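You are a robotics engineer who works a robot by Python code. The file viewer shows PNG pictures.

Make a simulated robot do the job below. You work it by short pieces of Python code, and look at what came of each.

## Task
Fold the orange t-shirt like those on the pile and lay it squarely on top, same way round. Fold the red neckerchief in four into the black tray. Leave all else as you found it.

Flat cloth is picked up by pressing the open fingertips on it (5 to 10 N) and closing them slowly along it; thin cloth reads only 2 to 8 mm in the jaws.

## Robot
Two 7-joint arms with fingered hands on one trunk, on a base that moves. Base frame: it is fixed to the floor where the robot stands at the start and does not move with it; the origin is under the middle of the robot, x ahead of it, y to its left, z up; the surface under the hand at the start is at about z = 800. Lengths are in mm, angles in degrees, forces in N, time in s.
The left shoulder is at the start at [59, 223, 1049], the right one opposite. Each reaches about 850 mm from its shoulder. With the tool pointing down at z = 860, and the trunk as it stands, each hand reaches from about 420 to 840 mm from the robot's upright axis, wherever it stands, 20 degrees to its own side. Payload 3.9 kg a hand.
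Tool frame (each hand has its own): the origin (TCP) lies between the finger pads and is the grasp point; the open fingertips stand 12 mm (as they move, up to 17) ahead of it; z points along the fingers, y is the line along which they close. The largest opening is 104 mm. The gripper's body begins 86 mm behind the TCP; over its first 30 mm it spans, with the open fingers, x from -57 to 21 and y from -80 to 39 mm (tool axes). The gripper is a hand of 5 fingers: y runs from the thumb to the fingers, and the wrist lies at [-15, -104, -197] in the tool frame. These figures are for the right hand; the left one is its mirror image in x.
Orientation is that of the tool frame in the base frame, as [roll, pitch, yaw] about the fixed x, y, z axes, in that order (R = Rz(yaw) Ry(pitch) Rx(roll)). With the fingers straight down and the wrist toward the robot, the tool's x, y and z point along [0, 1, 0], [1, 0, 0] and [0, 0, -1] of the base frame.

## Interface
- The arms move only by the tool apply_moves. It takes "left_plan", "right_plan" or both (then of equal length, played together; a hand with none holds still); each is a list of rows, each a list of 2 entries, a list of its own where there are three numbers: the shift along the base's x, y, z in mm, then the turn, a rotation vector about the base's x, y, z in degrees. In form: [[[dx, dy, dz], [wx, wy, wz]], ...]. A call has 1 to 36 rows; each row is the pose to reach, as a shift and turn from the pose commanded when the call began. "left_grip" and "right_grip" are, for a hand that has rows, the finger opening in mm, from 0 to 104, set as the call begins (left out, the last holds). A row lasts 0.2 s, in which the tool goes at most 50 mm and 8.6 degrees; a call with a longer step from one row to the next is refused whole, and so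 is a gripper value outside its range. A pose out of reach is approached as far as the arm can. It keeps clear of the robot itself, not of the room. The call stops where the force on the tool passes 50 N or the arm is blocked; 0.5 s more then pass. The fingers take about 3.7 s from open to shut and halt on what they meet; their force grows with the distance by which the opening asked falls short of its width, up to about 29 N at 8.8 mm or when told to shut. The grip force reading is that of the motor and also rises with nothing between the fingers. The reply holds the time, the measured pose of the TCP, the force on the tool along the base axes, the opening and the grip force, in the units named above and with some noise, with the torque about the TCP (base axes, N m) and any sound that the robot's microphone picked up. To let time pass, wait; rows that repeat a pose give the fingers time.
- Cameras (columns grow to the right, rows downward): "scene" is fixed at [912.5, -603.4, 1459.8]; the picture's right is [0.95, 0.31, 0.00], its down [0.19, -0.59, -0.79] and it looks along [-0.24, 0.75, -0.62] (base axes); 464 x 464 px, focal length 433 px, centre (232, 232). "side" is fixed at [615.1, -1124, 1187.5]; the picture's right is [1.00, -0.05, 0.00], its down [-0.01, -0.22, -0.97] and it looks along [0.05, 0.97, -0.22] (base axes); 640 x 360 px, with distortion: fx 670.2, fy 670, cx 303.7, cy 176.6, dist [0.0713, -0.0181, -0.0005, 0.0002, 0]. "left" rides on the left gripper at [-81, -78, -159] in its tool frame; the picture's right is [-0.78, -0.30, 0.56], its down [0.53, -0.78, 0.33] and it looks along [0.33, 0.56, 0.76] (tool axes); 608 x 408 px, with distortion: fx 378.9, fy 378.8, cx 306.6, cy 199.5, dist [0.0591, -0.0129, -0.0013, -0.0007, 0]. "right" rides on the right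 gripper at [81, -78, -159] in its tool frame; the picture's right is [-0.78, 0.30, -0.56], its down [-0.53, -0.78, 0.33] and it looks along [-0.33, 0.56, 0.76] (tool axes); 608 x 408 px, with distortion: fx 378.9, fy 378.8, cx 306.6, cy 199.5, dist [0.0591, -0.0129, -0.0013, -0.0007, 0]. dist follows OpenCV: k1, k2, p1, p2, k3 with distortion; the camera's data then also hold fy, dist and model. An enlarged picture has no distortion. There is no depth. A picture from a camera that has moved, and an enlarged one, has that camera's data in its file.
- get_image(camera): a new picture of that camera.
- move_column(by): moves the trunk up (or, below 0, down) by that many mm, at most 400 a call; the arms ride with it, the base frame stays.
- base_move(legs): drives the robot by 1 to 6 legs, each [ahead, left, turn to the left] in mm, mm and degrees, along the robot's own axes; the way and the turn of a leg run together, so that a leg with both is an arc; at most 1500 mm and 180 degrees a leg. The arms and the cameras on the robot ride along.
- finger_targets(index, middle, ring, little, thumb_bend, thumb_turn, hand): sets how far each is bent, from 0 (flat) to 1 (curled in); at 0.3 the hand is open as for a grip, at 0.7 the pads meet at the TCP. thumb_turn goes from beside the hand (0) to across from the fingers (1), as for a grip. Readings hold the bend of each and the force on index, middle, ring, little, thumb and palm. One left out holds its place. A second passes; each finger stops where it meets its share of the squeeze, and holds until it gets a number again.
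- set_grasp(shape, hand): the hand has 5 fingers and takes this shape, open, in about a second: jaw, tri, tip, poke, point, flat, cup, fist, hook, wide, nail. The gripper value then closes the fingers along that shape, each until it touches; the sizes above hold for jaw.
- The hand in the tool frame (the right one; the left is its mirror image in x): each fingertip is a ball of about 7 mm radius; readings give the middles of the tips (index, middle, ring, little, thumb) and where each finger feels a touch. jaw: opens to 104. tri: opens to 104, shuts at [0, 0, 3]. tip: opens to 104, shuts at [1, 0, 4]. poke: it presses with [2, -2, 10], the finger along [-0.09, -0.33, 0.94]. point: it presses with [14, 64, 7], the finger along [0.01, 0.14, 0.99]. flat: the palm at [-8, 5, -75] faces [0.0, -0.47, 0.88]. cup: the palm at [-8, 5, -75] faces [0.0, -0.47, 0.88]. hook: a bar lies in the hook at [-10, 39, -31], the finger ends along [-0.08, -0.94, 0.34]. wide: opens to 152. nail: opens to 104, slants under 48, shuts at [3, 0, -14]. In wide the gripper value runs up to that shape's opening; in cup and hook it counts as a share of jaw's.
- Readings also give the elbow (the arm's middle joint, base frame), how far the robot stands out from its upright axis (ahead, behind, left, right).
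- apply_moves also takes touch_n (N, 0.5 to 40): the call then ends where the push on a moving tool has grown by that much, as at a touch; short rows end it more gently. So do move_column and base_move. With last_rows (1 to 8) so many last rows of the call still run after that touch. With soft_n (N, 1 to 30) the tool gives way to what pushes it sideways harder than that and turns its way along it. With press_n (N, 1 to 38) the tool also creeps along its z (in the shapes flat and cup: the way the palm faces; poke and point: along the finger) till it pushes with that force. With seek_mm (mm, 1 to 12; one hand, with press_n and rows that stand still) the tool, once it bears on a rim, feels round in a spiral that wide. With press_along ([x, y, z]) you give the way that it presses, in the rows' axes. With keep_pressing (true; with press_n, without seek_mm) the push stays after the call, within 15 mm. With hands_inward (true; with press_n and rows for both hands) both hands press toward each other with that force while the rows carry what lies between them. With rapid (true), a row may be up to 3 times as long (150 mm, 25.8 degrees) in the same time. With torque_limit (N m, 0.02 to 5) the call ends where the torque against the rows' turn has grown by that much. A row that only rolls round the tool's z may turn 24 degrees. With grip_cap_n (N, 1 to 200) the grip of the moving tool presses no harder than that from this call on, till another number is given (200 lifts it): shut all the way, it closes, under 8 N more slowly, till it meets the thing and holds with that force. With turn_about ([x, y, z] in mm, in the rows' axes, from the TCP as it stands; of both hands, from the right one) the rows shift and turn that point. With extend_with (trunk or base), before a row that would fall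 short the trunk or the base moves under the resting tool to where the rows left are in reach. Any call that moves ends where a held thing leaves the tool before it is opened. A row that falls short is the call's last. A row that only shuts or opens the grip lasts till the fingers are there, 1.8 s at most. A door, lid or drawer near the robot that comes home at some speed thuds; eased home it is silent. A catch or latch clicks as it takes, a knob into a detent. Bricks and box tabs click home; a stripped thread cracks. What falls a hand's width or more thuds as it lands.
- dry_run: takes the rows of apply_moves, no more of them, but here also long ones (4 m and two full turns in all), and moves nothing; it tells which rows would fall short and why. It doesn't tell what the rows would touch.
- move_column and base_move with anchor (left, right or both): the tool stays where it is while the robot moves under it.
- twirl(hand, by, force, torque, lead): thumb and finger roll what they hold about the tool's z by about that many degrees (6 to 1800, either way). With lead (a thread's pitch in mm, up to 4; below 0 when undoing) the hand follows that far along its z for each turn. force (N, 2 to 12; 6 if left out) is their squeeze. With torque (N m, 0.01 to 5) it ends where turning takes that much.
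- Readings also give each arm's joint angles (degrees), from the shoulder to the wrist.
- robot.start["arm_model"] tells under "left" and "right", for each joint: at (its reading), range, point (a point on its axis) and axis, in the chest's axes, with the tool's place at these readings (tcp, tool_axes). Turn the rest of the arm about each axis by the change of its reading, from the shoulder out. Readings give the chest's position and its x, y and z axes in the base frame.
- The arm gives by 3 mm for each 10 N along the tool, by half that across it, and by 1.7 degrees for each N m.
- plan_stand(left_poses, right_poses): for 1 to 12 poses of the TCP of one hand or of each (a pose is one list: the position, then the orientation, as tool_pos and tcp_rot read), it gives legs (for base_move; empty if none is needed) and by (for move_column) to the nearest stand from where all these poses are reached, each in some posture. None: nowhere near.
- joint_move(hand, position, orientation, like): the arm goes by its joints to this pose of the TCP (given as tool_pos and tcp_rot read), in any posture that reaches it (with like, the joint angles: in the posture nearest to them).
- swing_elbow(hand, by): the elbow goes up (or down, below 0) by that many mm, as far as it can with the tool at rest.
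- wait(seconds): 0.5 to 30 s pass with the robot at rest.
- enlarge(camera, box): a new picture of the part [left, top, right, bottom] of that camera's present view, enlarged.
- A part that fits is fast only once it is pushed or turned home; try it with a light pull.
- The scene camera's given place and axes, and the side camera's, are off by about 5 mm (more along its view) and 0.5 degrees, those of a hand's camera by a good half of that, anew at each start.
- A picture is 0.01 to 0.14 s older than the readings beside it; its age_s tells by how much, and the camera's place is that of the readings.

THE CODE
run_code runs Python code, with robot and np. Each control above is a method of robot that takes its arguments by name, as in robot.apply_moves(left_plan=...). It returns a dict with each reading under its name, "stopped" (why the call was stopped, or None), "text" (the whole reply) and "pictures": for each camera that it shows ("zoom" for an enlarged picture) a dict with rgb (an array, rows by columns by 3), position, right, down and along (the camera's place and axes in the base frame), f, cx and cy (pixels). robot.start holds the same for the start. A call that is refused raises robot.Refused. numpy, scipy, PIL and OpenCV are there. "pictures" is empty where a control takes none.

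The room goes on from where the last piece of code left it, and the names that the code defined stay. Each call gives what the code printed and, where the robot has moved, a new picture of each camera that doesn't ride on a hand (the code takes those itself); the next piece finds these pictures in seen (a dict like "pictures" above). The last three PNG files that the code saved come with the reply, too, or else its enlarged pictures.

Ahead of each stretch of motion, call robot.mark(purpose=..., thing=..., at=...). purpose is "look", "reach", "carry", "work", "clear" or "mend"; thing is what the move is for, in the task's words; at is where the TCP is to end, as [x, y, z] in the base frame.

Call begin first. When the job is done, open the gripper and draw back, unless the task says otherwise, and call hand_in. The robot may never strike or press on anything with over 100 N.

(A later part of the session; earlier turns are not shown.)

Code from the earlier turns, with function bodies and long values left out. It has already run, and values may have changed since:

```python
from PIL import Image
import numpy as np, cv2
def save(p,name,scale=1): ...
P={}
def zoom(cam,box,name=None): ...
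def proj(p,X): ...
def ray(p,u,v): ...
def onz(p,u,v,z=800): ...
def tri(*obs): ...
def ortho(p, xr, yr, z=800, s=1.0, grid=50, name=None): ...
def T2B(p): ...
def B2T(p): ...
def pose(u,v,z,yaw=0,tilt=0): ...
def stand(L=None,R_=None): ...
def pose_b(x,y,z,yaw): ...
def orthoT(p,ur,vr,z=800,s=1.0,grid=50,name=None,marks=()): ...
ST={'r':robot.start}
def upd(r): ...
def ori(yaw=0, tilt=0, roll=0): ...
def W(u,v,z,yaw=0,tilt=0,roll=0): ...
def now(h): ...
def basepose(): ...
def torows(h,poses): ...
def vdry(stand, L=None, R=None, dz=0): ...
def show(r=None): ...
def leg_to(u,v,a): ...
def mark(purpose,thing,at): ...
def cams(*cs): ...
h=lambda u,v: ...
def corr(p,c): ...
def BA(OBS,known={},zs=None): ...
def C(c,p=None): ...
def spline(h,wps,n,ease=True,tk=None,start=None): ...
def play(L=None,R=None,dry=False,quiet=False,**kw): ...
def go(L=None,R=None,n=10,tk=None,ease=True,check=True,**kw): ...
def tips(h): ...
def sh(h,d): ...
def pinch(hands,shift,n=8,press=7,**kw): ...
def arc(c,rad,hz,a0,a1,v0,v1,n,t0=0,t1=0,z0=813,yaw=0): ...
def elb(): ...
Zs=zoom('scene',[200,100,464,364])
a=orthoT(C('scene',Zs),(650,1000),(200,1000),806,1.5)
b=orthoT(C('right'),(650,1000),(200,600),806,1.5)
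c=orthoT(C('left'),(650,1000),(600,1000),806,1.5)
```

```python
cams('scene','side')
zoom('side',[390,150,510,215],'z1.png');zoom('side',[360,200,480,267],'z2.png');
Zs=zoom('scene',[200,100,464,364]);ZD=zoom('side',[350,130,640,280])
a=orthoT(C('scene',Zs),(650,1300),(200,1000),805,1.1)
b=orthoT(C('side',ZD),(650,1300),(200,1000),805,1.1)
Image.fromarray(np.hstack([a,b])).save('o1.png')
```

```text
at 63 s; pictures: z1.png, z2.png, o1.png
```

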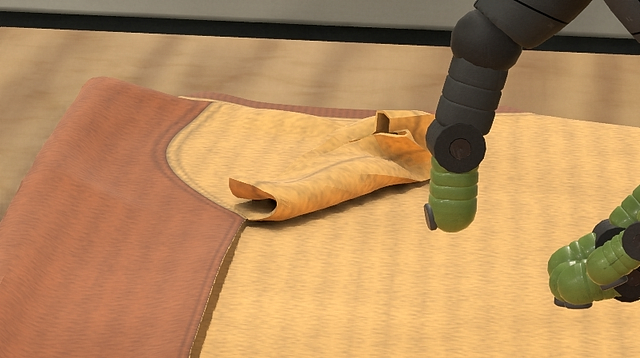

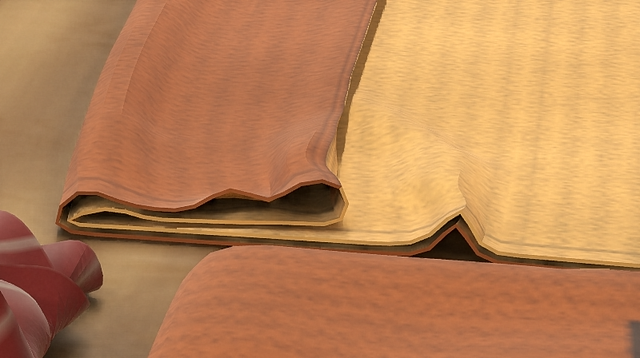

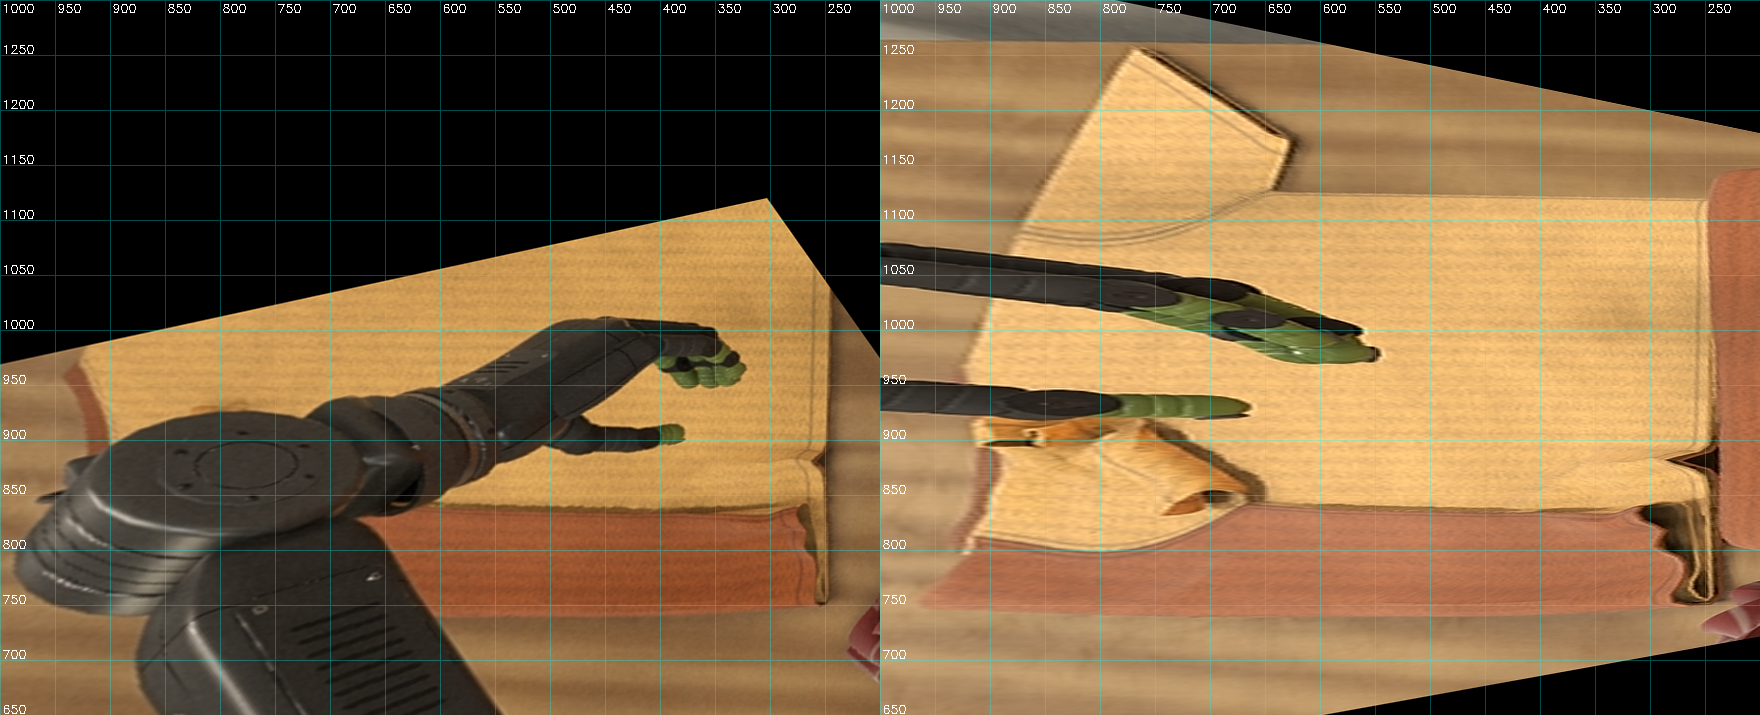

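```python
mark('mend','orange t-shirt',[862,742,860])
r=go([W(950,760,895,-15,-10),W(862,742,865,-28,0)],None,n=10,left_grip=80)
elb()
cams('left','scene')
save(P['left'],'l.png',2)
orthoT(C('left'),(740,1040),(600,950),815,3,grid=20,marks=tips('left'),name='o1.png');
zoom('side',[390,150,510,215],'z1.png');
```

```text
t 65.7 stopped: None base [402.4 524.8  -7. ]
  left [861.5 742.5 865.1] yaw/tilt/roll [-27.8  -0.3  -0.2] F [-0.2  0.   0.2] w 82.8 gf 0.1 ff [0.1, 0.2, 0.0, 0.1, 0.0, 0.0] q [131.3, 80.3, -120.5, 131.9, 73.7, -55.8, 36.1]
  right [950.  282.9 900.3] yaw/tilt/roll [ -0.  -25.   -0.3] F [-0.2 -0.5 -0.5] w 29.3 gf 0.1 ff [0.0, 0.0, 0.0, 0.0, 0.0, 0.0] q [117.5, 33.5, -104.7, 80.5, -82.4, 78.6, -141.3]
elbows [ 594. 1046. 1078.] [ 686.   98. 1130.] chest [ 425.  521. 1055.]
at 66 s; pictures: scene, side, l.png, o1.png, z1.png
```

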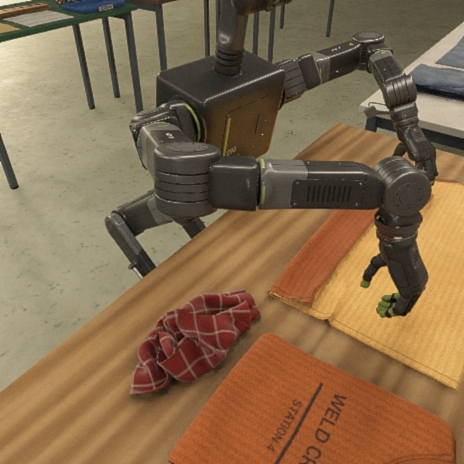

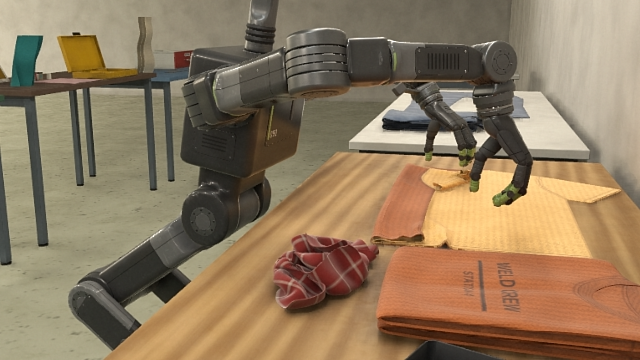

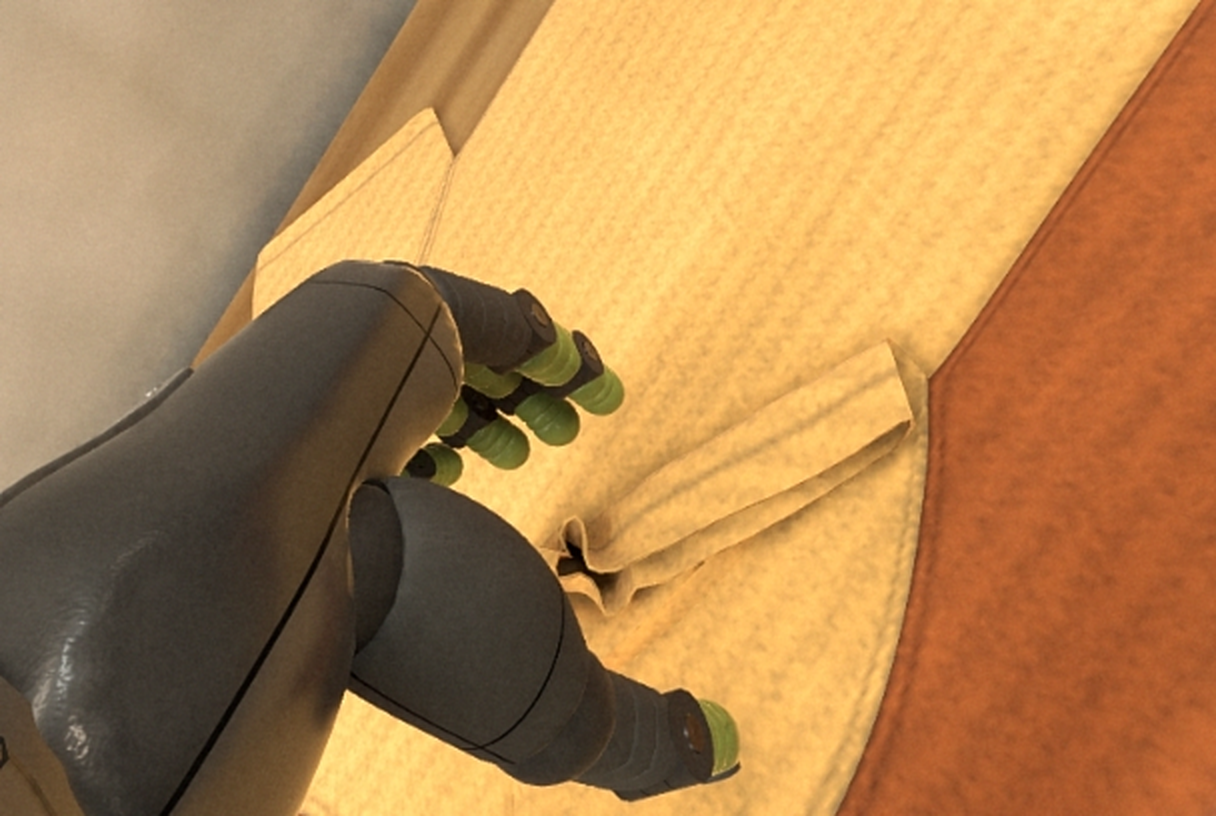

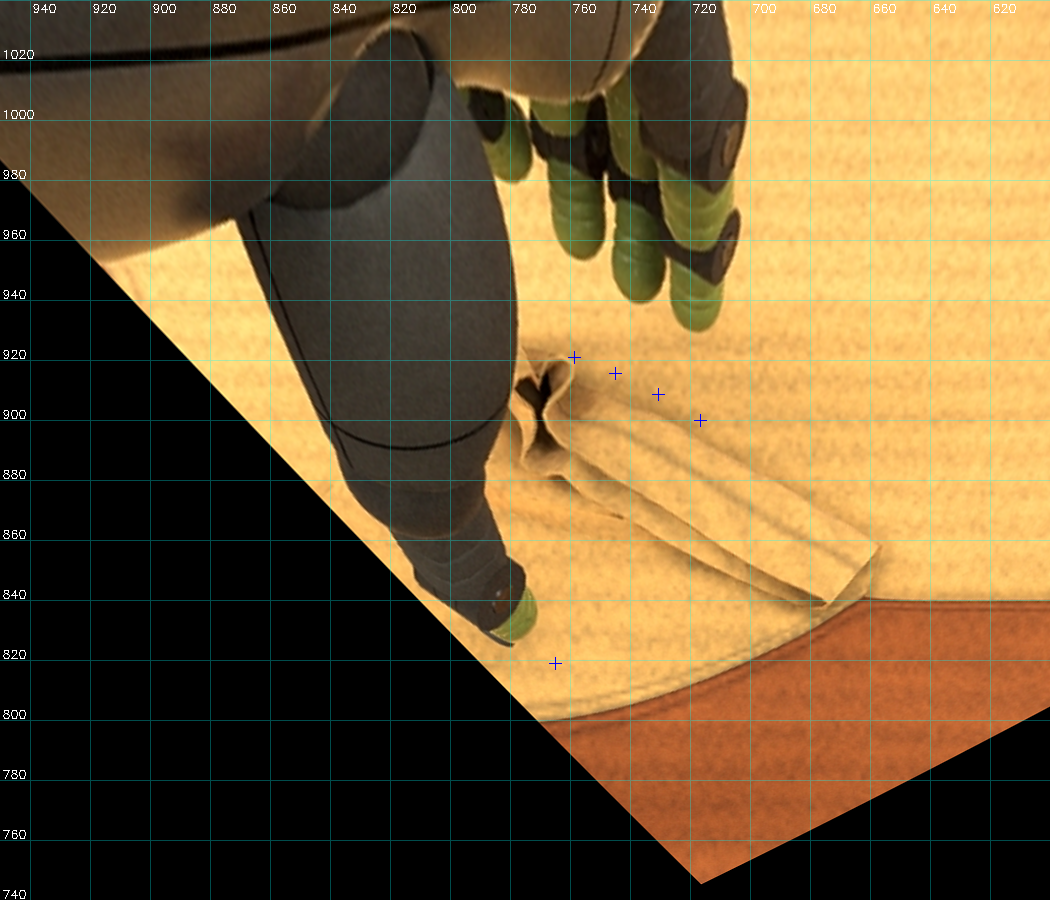

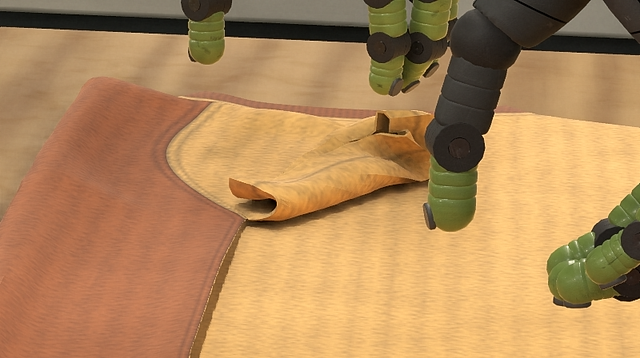

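```python
mark('mend','orange t-shirt',[1010,668,850])
r=go([W(884,737,826,-28),W(896,731,821.5,-28),W(980,683,820,-28),W(1015,668,855,-24)],None,n=20,tk=[0.2,0.3,0.82,1])
cams('left')
save(P['left'],'l.png',1.5)
zoom('side',[390,150,510,215],'z1.png');
```

```text
t 70.4 stopped: None base [402.4 524.8  -7. ]
  left [1015.1  667.6  855.1] yaw/tilt/roll [-24.    0.2  -0.1] F [-0.2 -0.1  0.1] w 82.8 gf 0.0 ff [0.0, 0.0, 0.0, 0.1, 0.1, 0.0] q [119.8, 50.2, -116.4, 100.7, 76.6, -46.3, 41.3]
  right [949.9 282.6 900.2] yaw/tilt/roll [ -0.  -25.   -0.3] F [ 0.3 -0.1 -0.7] w 29.3 gf 0.1 ff [0.0, 0.0, 0.0, 0.0, 0.0, 0.0] q [118.4, 33.5, -106.1, 80.8, -81.6, 77.8, -141.3]
at 70 s; pictures: scene, side, l.png, z1.png
```

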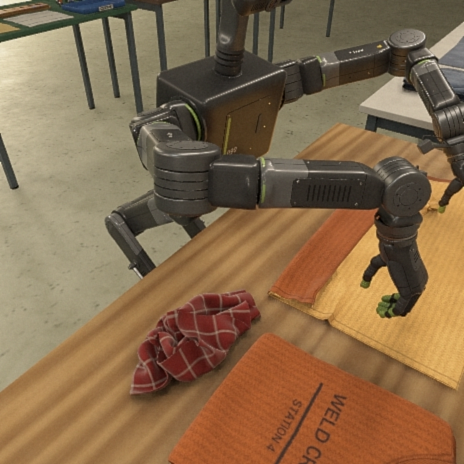

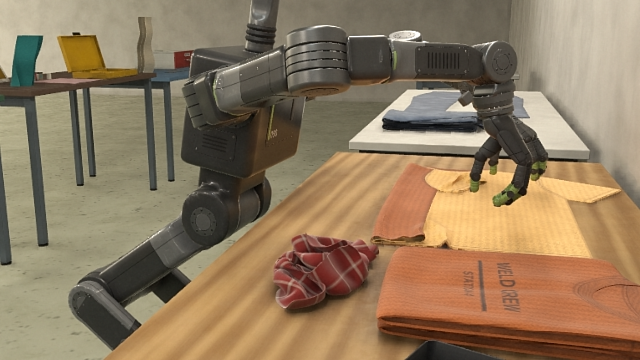

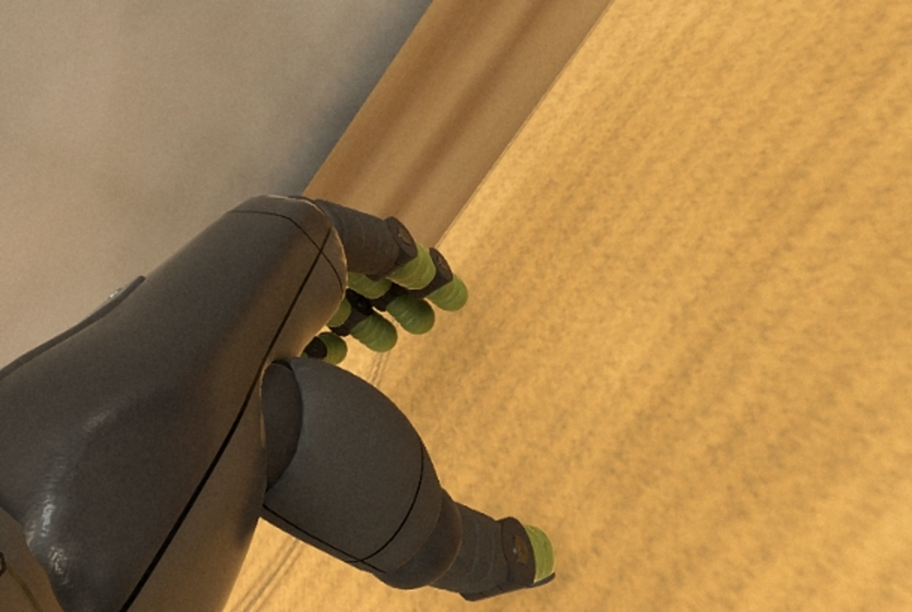

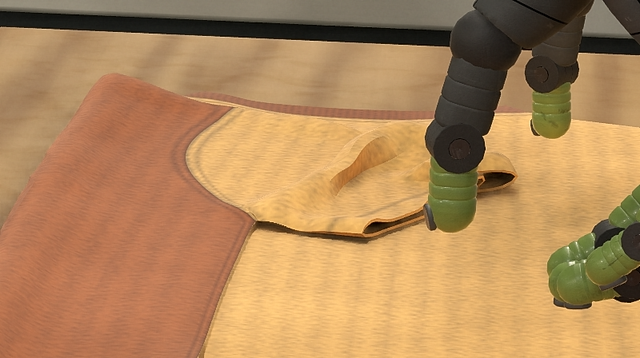

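```python
Lw=[W(1130,725,875,-10),W(1205,757,848,0,2),W(1216,760,828,0,2)];Rw=[W(1030,278,885,0,-8),W(1085,275,850),W(1093,274,828)]
print(play(spline('left',Lw+[W(1216,760,810,0,2)],12),spline('right',Rw+[W(1093,274,810)],12),dry=True))
mark('reach','orange t-shirt',[1216,760,813])
r=go(Lw,Rw,n=14,tk=[0.45,0.82,1],left_grip=28,right_grip=28);elb()
cams('left','right','scene','side')
a=orthoT(C('left'),(1120,1320),(660,860),803,3,grid=20,marks=tips('left'))
b=orthoT(C('right'),(1000,1200),(180,380),803,3,grid=20,marks=tips('right'))
Image.fromarray(np.hstack([a,b])).save('o1.png')
Zs=zoom('scene',[200,100,464,364]);ZD=zoom('side',[350,130,640,280])
a=orthoT(C('scene',Zs),(650,1300),(200,1000),806,1.1)
b=orthoT(C('side',ZD),(650,1300),(200,1000),806,1.1)
Image.fromarray(np.hstack([a,b])).save('o2.png')
```

```text
every row is in reach
t 74.1 stopped: None base [402.4 524.8  -7. ]
  left [1215.6  759.9  827.9] yaw/tilt/roll [-0.2  1.9  0.1] F [-0.2 -0.1  0.1] w 28.1 gf 0.1 ff [0.0, 0.0, 0.1, 0.1, 0.1, 0.0] q [103.4, 26.3, -110.1, 35.1, 94.8, -44.6, 19.5]
  right [1093.4  274.3  827.8] yaw/tilt/roll [ 0.3 -0.4  0.1] F [0.  0.2 0.3] w 29.3 gf 0.1 ff [0.0, 0.1, 0.1, 0.0, 0.0, 0.0] q [106.6, 27.0, -107.1, 65.6, -101.4, 49.1, -140.2]
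elbows [ 805.  829. 1060.] [ 717.  127. 1078.] chest [ 428.  520. 1054.]
at 74 s; pictures: scene, side, o1.png, o2.png
```

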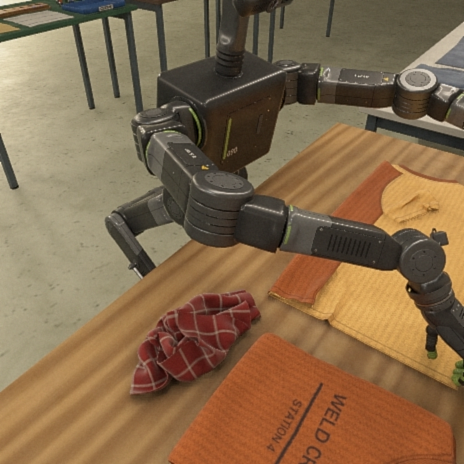

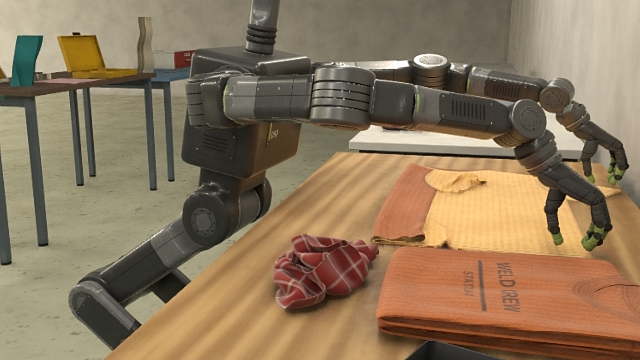

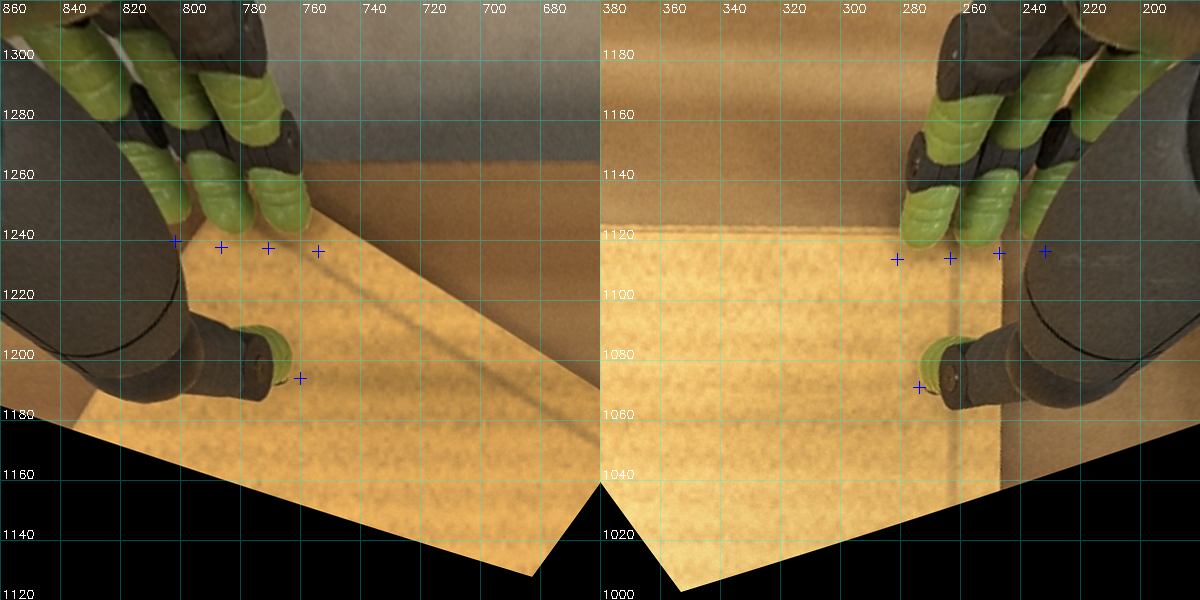

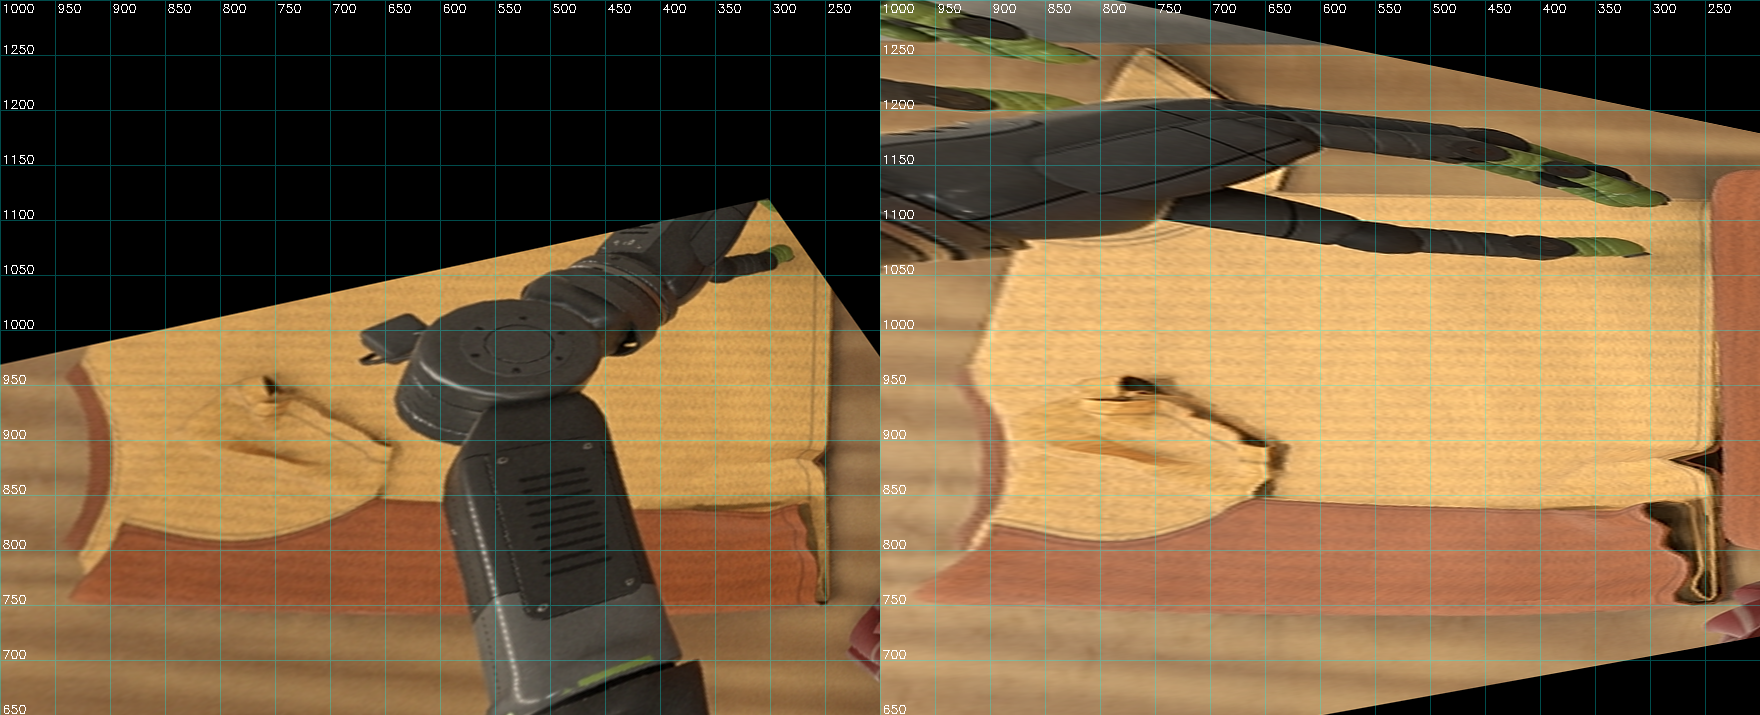

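```python
def descend(tg,n=6,press=7,**kw):
    a={}
    for h,w in tg.items():
        s=spline(h,[w],3,ease=False);a[h]=s+[s[-1]]*(n-3)
    return play(a.get('left'),a.get('right'),press_n=press,**kw)
r=descend({'left':W(1219,763,816,0,0.5),'right':W(1100,276,816,0,-0.3)})
r=pinch(['left','right'],{'left':[-14,0,0],'right':[0,0,0]},n=7)
cams('left','right')
save(P['left'],'l.png',1.5);save(P['right'],'r.png',1.5)
```

```text
t 75.9 stopped: None base [402.4 524.8  -7. ]
  left [1219.4  762.7  812.2] yaw/tilt/roll [ 0.   0.8 -0.2] F [-0.9 -0.5 10. ] w 27.6 gf 0.1 ff [0.0, 0.1, 0.1, 0.0, 0.0, 0.0] q [99.5, 22.1, -106.3, 24.6, 98.0, -45.7, 11.7]
  right [1099.9  275.8  811.8] yaw/tilt/roll [-0.3  0.1  0.3] F [-1.4  0.   8.2] w 26.4 gf 3.5 ff [0.0, 0.0, 0.0, 0.1, 0.0, 0.0] q [104.4, 25.2, -107.2, 62.3, -102.1, 47.3, -140.1]
t 78.0 stopped: None base [402.4 524.8  -7. ]
  left [1205.4  762.4  811.3] yaw/tilt/roll [ 0.3  0.8 -0. ] F [-0.2 -0.9  5.5] w 0.0 gf 28.9 ff [0.0, 0.0, 0.0, 0.0, 0.0, 0.1] q [102.3, 27.8, -109.9, 37.8, 92.8, -44.3, 22.0]
  right [1101.1  277.1  812.7] yaw/tilt/roll [-0.1  0.4  0.3] F [-0.5  1.4  8.5] w 2.6 gf 29.2 ff [0.0, 0.0, 0.0, 0.0, 0.1, 0.0] q [104.5, 25.3, -107.2, 62.7, -102.5, 47.0, -139.8]
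at 78 s; pictures: scene, side, l.png, r.png
```

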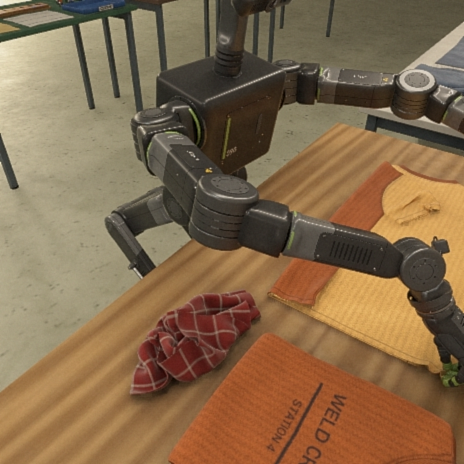

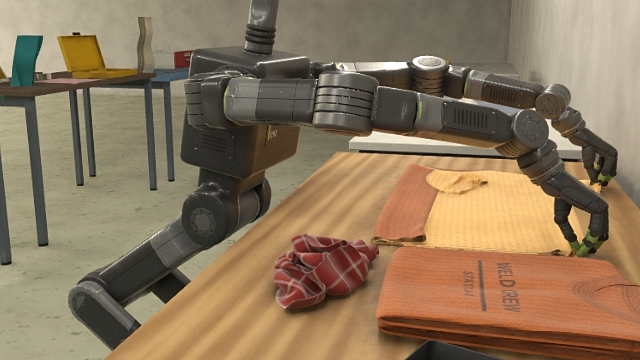

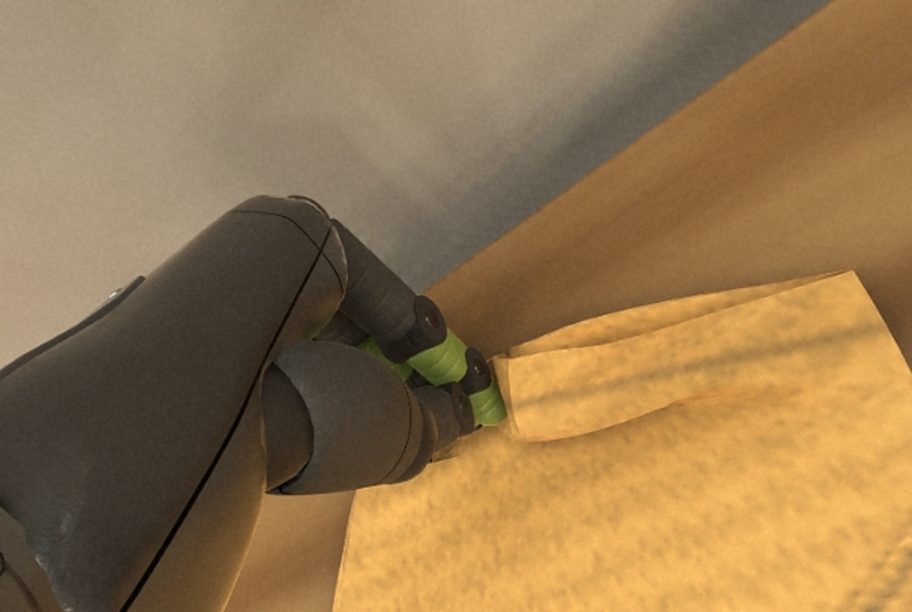

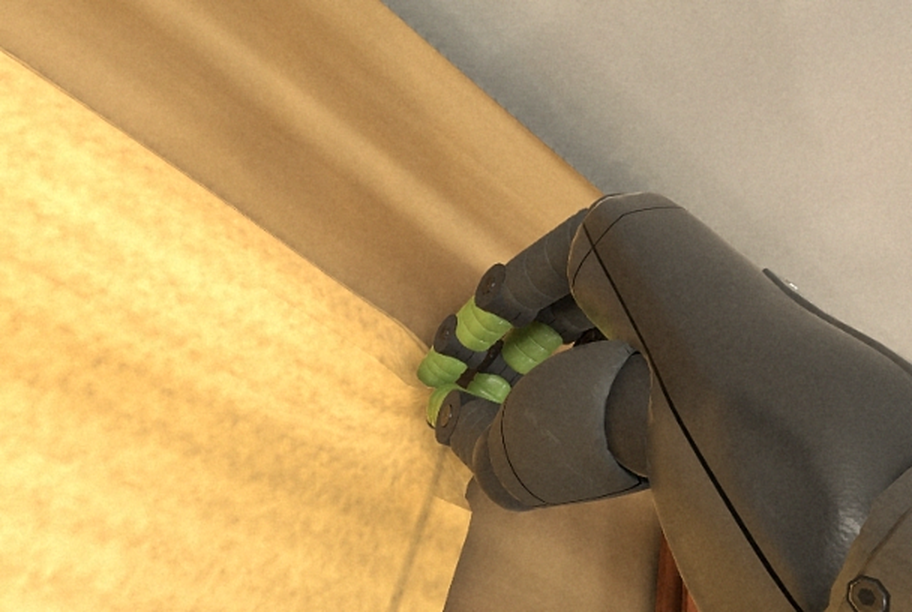

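```python
zoom('right',[230,190,390,360],'z1.png');zoom('side',[530,205,640,270],'z2.png');zoom('scene',[390,330,464,404],'z3.png');
print(ST['r']['right_fingertips'],ST['r']['right_bend'],ST['r']['left_fingertips'])
```

```text
[[3.2, 9.7, 4.1], [-11.3, 5.9, 3.6], [-27.8, 3.4, -0.1], [-43.2, 4.9, -11.7], [-1.9, -1.7, -0.2]] [0.68, 0.7, 0.71, 0.71, 0.69, 1.0] [[-6.3, -1.9, 2.8], [13.8, 2.7, 2.7], [26.8, 0.3, 0.0], [43.1, 0.7, -12.5], [4.2, 1.2, 1.3]]
at 78 s; pictures: z1.png, z2.png, z3.png
```

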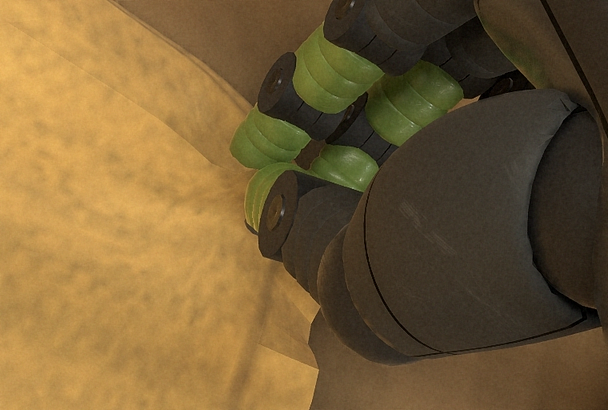

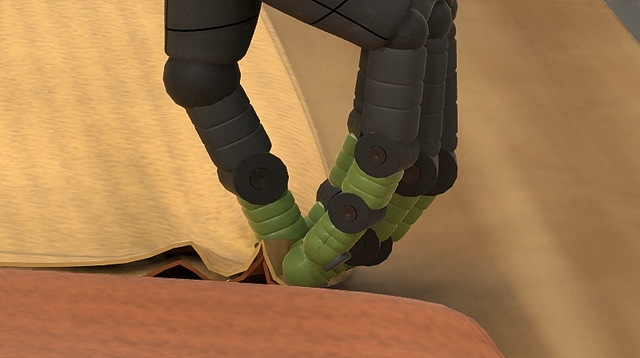

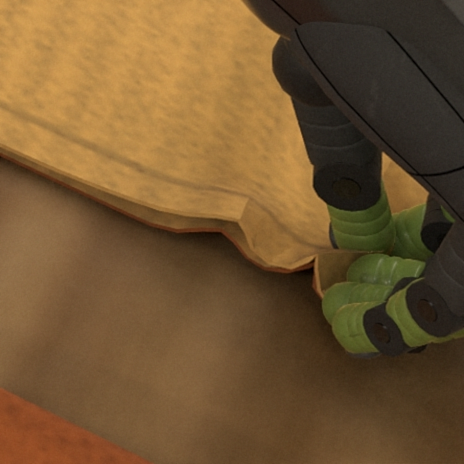

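```python
mark('work','orange t-shirt',[830,763,830])
L=arc(1018,-187,180,0,32,762,762,6,0,5,z0=813)
R=arc(1026,-75,72,0,32,277,277,6,0,8,z0=813)
r=play(L,R)
cams('left','right')
save(P['left'],'l.png',1.5);save(P['right'],'r.png',1.5)
zoom('side',[480,120,640,280],'z2.png');
```

```text
t 81.0 stopped: None base [402.4 524.8  -7. ]
  left [1176.8  762.   904.6] yaw/tilt/roll [-0.1  4.6 -0.1] F [-0.  -0.3 -0.2] w 0.0 gf 2.4 ff [0.0, 0.0, 0.1, 0.0, 0.0, 0.0] q [115.7, 37.6, -113.2, 59.4, 85.4, -48.5, 34.5]
  right [1087.9  275.6  845.8] yaw/tilt/roll [-0.1  7.2 -0.2] F [ 0.3  0.4 -0.3] w 0.0 gf 28.7 ff [0.1, 0.0, 0.0, 0.1, 0.1, 0.0] q [108.8, 31.5, -108.7, 76.0, -113.7, 45.6, -127.3]
at 81 s; pictures: scene, side, l.png, r.png, z2.png
```

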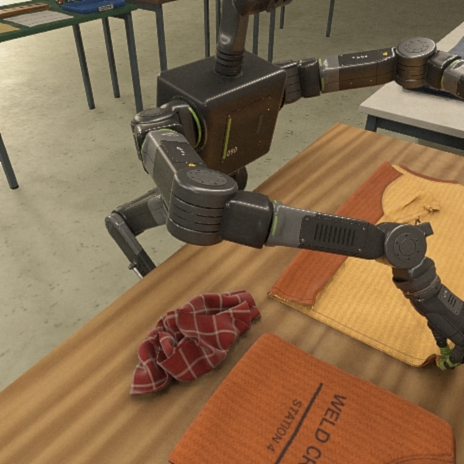

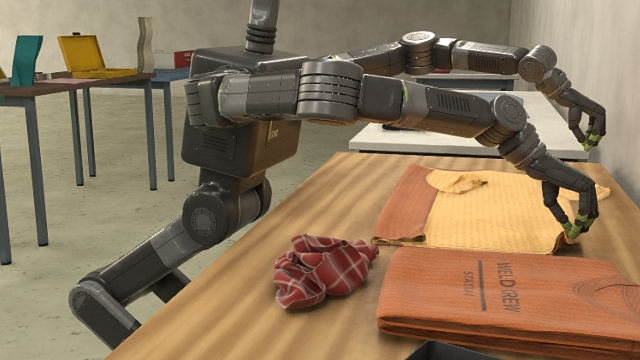

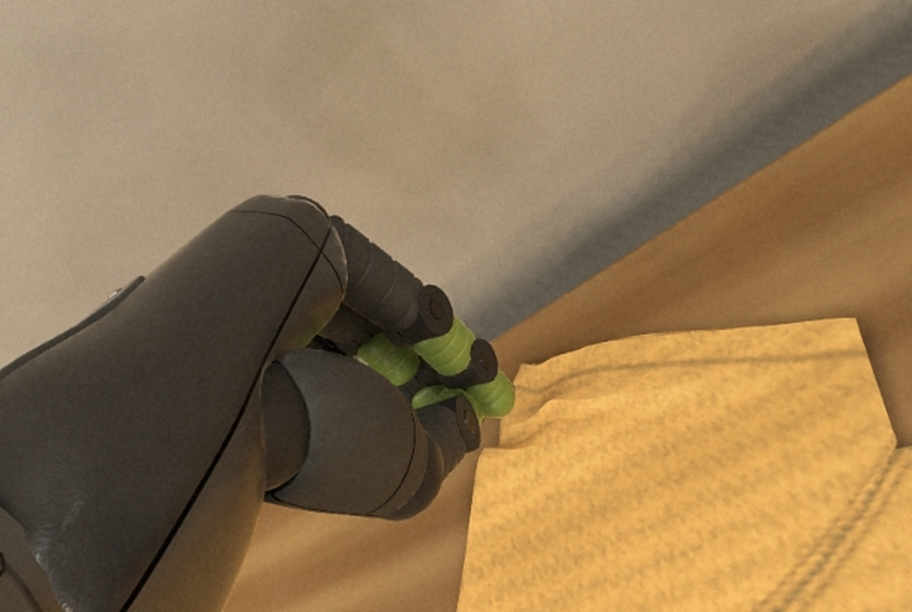

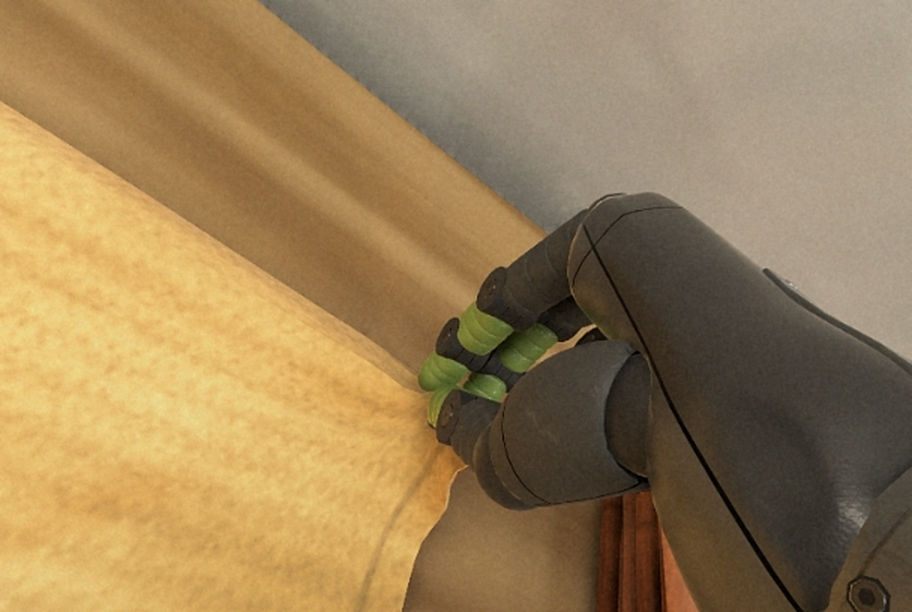

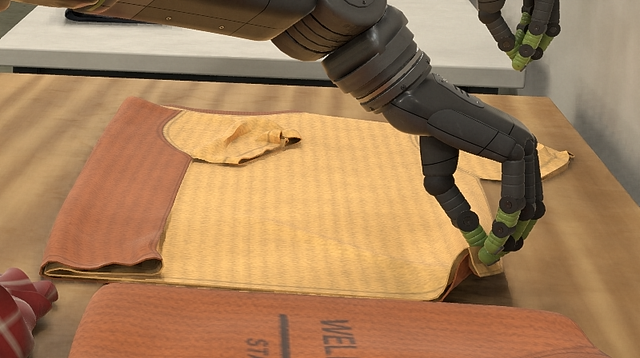

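```python
print(ST['r']['left_fingertips'],ST['r']['right_fingertips'])
orthoT(C('left'),(1080,1300),(600,900),805,3,grid=20,marks=tips('left'),name='o1.png');
zoom('side',[560,160,640,215],'z2.png');
```

```text
[[-8.1, -0.4, 2.9], [12.0, 2.9, 4.2], [26.4, 3.7, -0.2], [42.4, 5.8, -11.8], [1.4, 1.9, -1.8]] [[6.4, 8.7, 4.5], [-11.2, 5.5, 3.9], [-27.6, 0.5, 0.7], [-43.4, 2.9, -11.9], [-0.9, -1.6, -0.3]]
at 81 s; pictures: o1.png, z2.png
```

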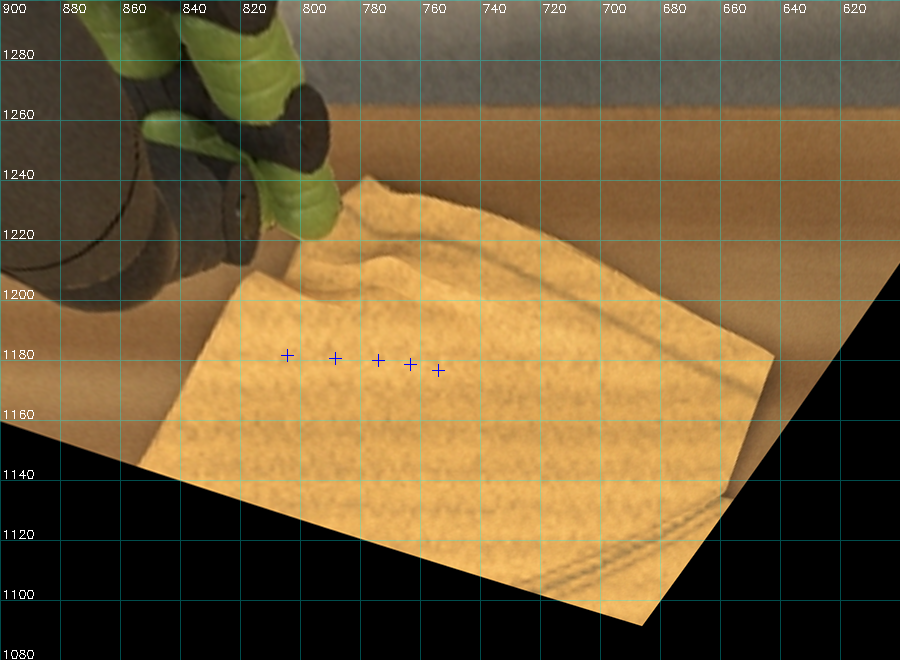

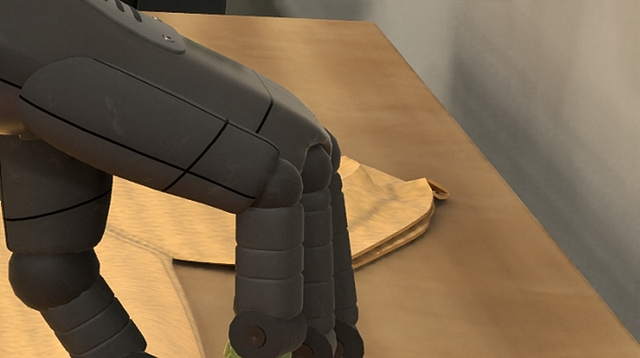

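```python
mark('mend','orange t-shirt',[1198,765,813])
r=go([W(1195,764,860,0,1),W(1198,765,826,0,0)],None,n=9,left_grip=42)
r=descend({'left':W(1198,765,816,0,0)})
r=pinch(['left'],{'left':[-16,0,0]},n=9)
print(r['left_fingertips'])
cams('left')
save(P['left'],'l.png',1.5)
```

```text
t 83.5 stopped: None base [402.4 524.8  -7. ]
  left [1197.9  765.3  825.9] yaw/tilt/roll [-0.2  0.1 -0. ] F [-0.1 -0.3  0. ] w 41.3 gf 0.0 ff [0.0, 0.0, 0.0, 0.0, 0.0, 0.1] q [104.0, 30.4, -108.4, 42.2, 90.6, -46.7, 23.3]
  right [1087.8  275.6  845.7] yaw/tilt/roll [-0.1  7.2 -0.1] F [ 0.4  0.4 -0.1] w 0.0 gf 28.4 ff [0.0, 0.0, 0.0, 0.1, 0.0, 0.0] q [108.8, 31.5, -108.7, 76.1, -113.7, 45.6, -127.3]
t 85.2 stopped: None base [402.4 524.8  -7. ]
  left [1198.9  764.4  812.3] yaw/tilt/roll [0.3 0.2 0.2] F [0.2 0.2 8.4] w 39.8 gf 0.1 ff [0.1, 0.0, 0.0, 0.1, 0.0, 0.0] q [102.3, 29.6, -108.1, 41.0, 89.7, -45.6, 23.9]
  right [1087.9  275.6  845. ] yaw/tilt/roll [ 0.   7.8 -0.2] F [ 0.4  0.7 -0.3] w 0.0 gf 29.1 ff [0.0, 0.0, 0.0, 0.1, 0.0, 0.0] q [108.6, 31.5, -108.8, 76.3, -114.8, 45.2, -126.5]
t 87.6 stopped: None base [402.3 524.9  -6.9]
  left [1182.9  765.1  812.4] yaw/tilt/roll [0.4 0.2 0.2] F [0.5 0.6 5.7] w 0.0 gf 28.8 ff [0.0, 0.1, 0.0, 0.0, 0.0, 0.2] q [104.2, 33.6, -109.9, 49.8, 85.9, -45.4, 30.3]
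  right [1088.   275.9  845.5] yaw/tilt/roll [ 0.   7.8 -0.3] F [ 0.5  0.5 -0.2] w 0.0 gf 29.4 ff [0.1, 0.1, 0.0, 0.0, 0.1, 0.0] q [108.7, 31.6, -108.8, 76.4, -114.8, 45.2, -126.4]
[[-6.9, 3.9, 4.7], [13.4, 2.3, 2.9], [28.1, 0.7, 0.3], [43.3, 1.1, -11.8], [-0.5, -9.4, 4.0]]
at 88 s; pictures: scene, side, l.png
```

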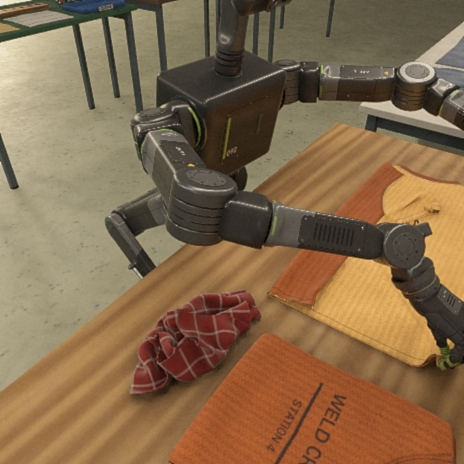

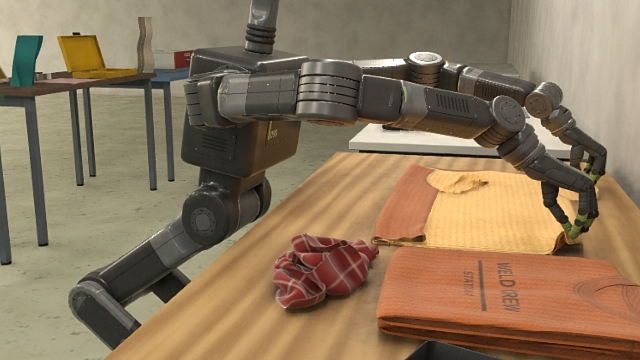

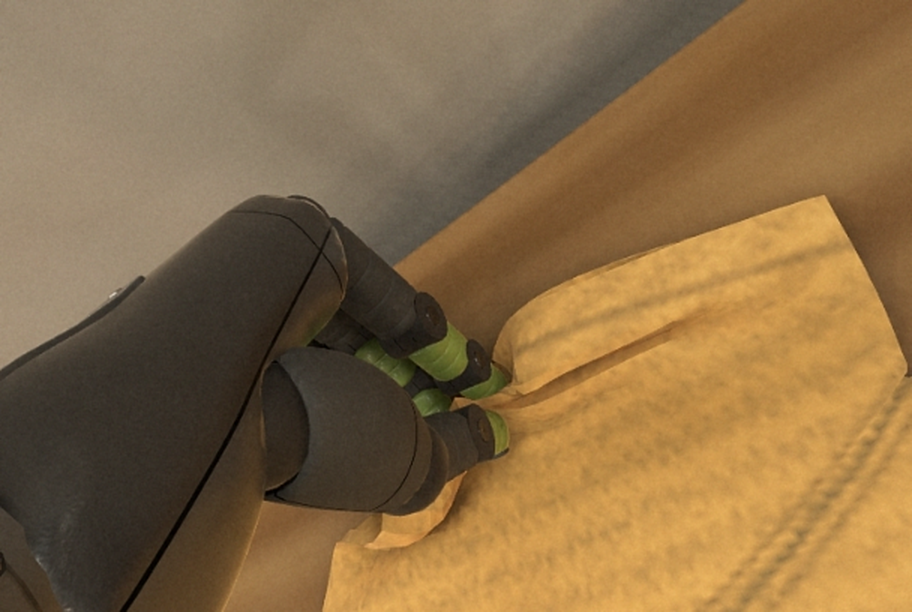

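```python
n=24
t=np.arange(1,n+1)/n; s=0.35*t+0.65*t*t*(3-2*t)
L=[];R=[]
for x in s:
    a=np.radians(172*x)
    L.append(W(1017+166*np.cos(a),765+3*x,813+158*np.sin(a),14*x,np.interp(x,[0,0.45,0.7,1],[0,28,22,6])))
    b=np.radians(np.interp(x,[0,0.2,1],[30,38,162]))
    R.append(W(1025+73*np.cos(b),276+1*x,812+68*np.sin(b),0,np.interp(x,[0,0.6,1],[8,38,38])))
print(play(L,R,dry=True))
```

```text
right hand would fall short: row 13, 14, 15, 16, 17, 18, 19, 20, 21, 22, 23, 24 (row 13: joint 5 at its end (1 is at the shoulder); short by 13.0 mm and 3.0 degrees; another posture of the arm reaches the last pose; with extend_with the robot looks for a place from which the rows are in reach)
at 88 s; pictures: scene, side
```

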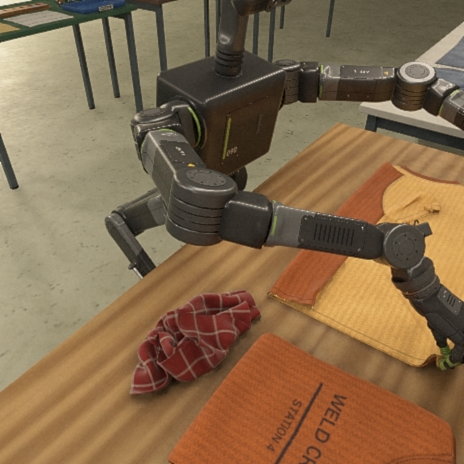

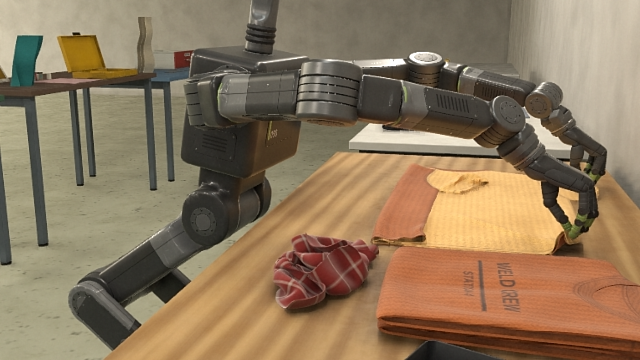

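```python
R=[]
for x in s:
    b=np.radians(np.interp(x,[0,0.2,1],[30,38,164]))
    R.append(W(1025+73*np.cos(b),276+1*x,812+68*np.sin(b),0,np.interp(x,[0,0.6,1],[8,23,23])))
tt=play(L,R,dry=True);print(tt)
if 'every row' in tt:
    r=play(L,R);elb()
    cams('left','right')
    save(P['left'],'l.png',1.5);save(P['right'],'r.png',1.5)
    zoom('side',[350,110,640,280],'z2.png');
```

```text
every row is in reach
t 93.1 stopped: None base [402.4 524.8  -7. ]
  left [851.8 768.3 831.7] yaw/tilt/roll [13.9  5.9  0.1] F [ 0.1 -0.3  0.1] w 0.0 gf 29.2 ff [0.0, 0.1, 0.0, 0.1, 0.0, 0.0] q [122.5, 74.3, -122.2, 143.1, 41.7, -80.9, 96.3]
  right [954.8 276.5 831. ] yaw/tilt/roll [-0.2 22.6  0.4] F [0.  0.3 0.5] w 0.0 gf 29.3 ff [0.1, 0.0, 0.1, 0.1, 0.0, 0.1] q [103.2, 53.3, -108.5, 119.3, -159.3, 56.4, -91.4]
elbows [ 628. 1033. 1078.] [ 616.   19. 1053.] chest [ 426.  520. 1053.]
at 93 s; pictures: scene, side, l.png, r.png, z2.png
```

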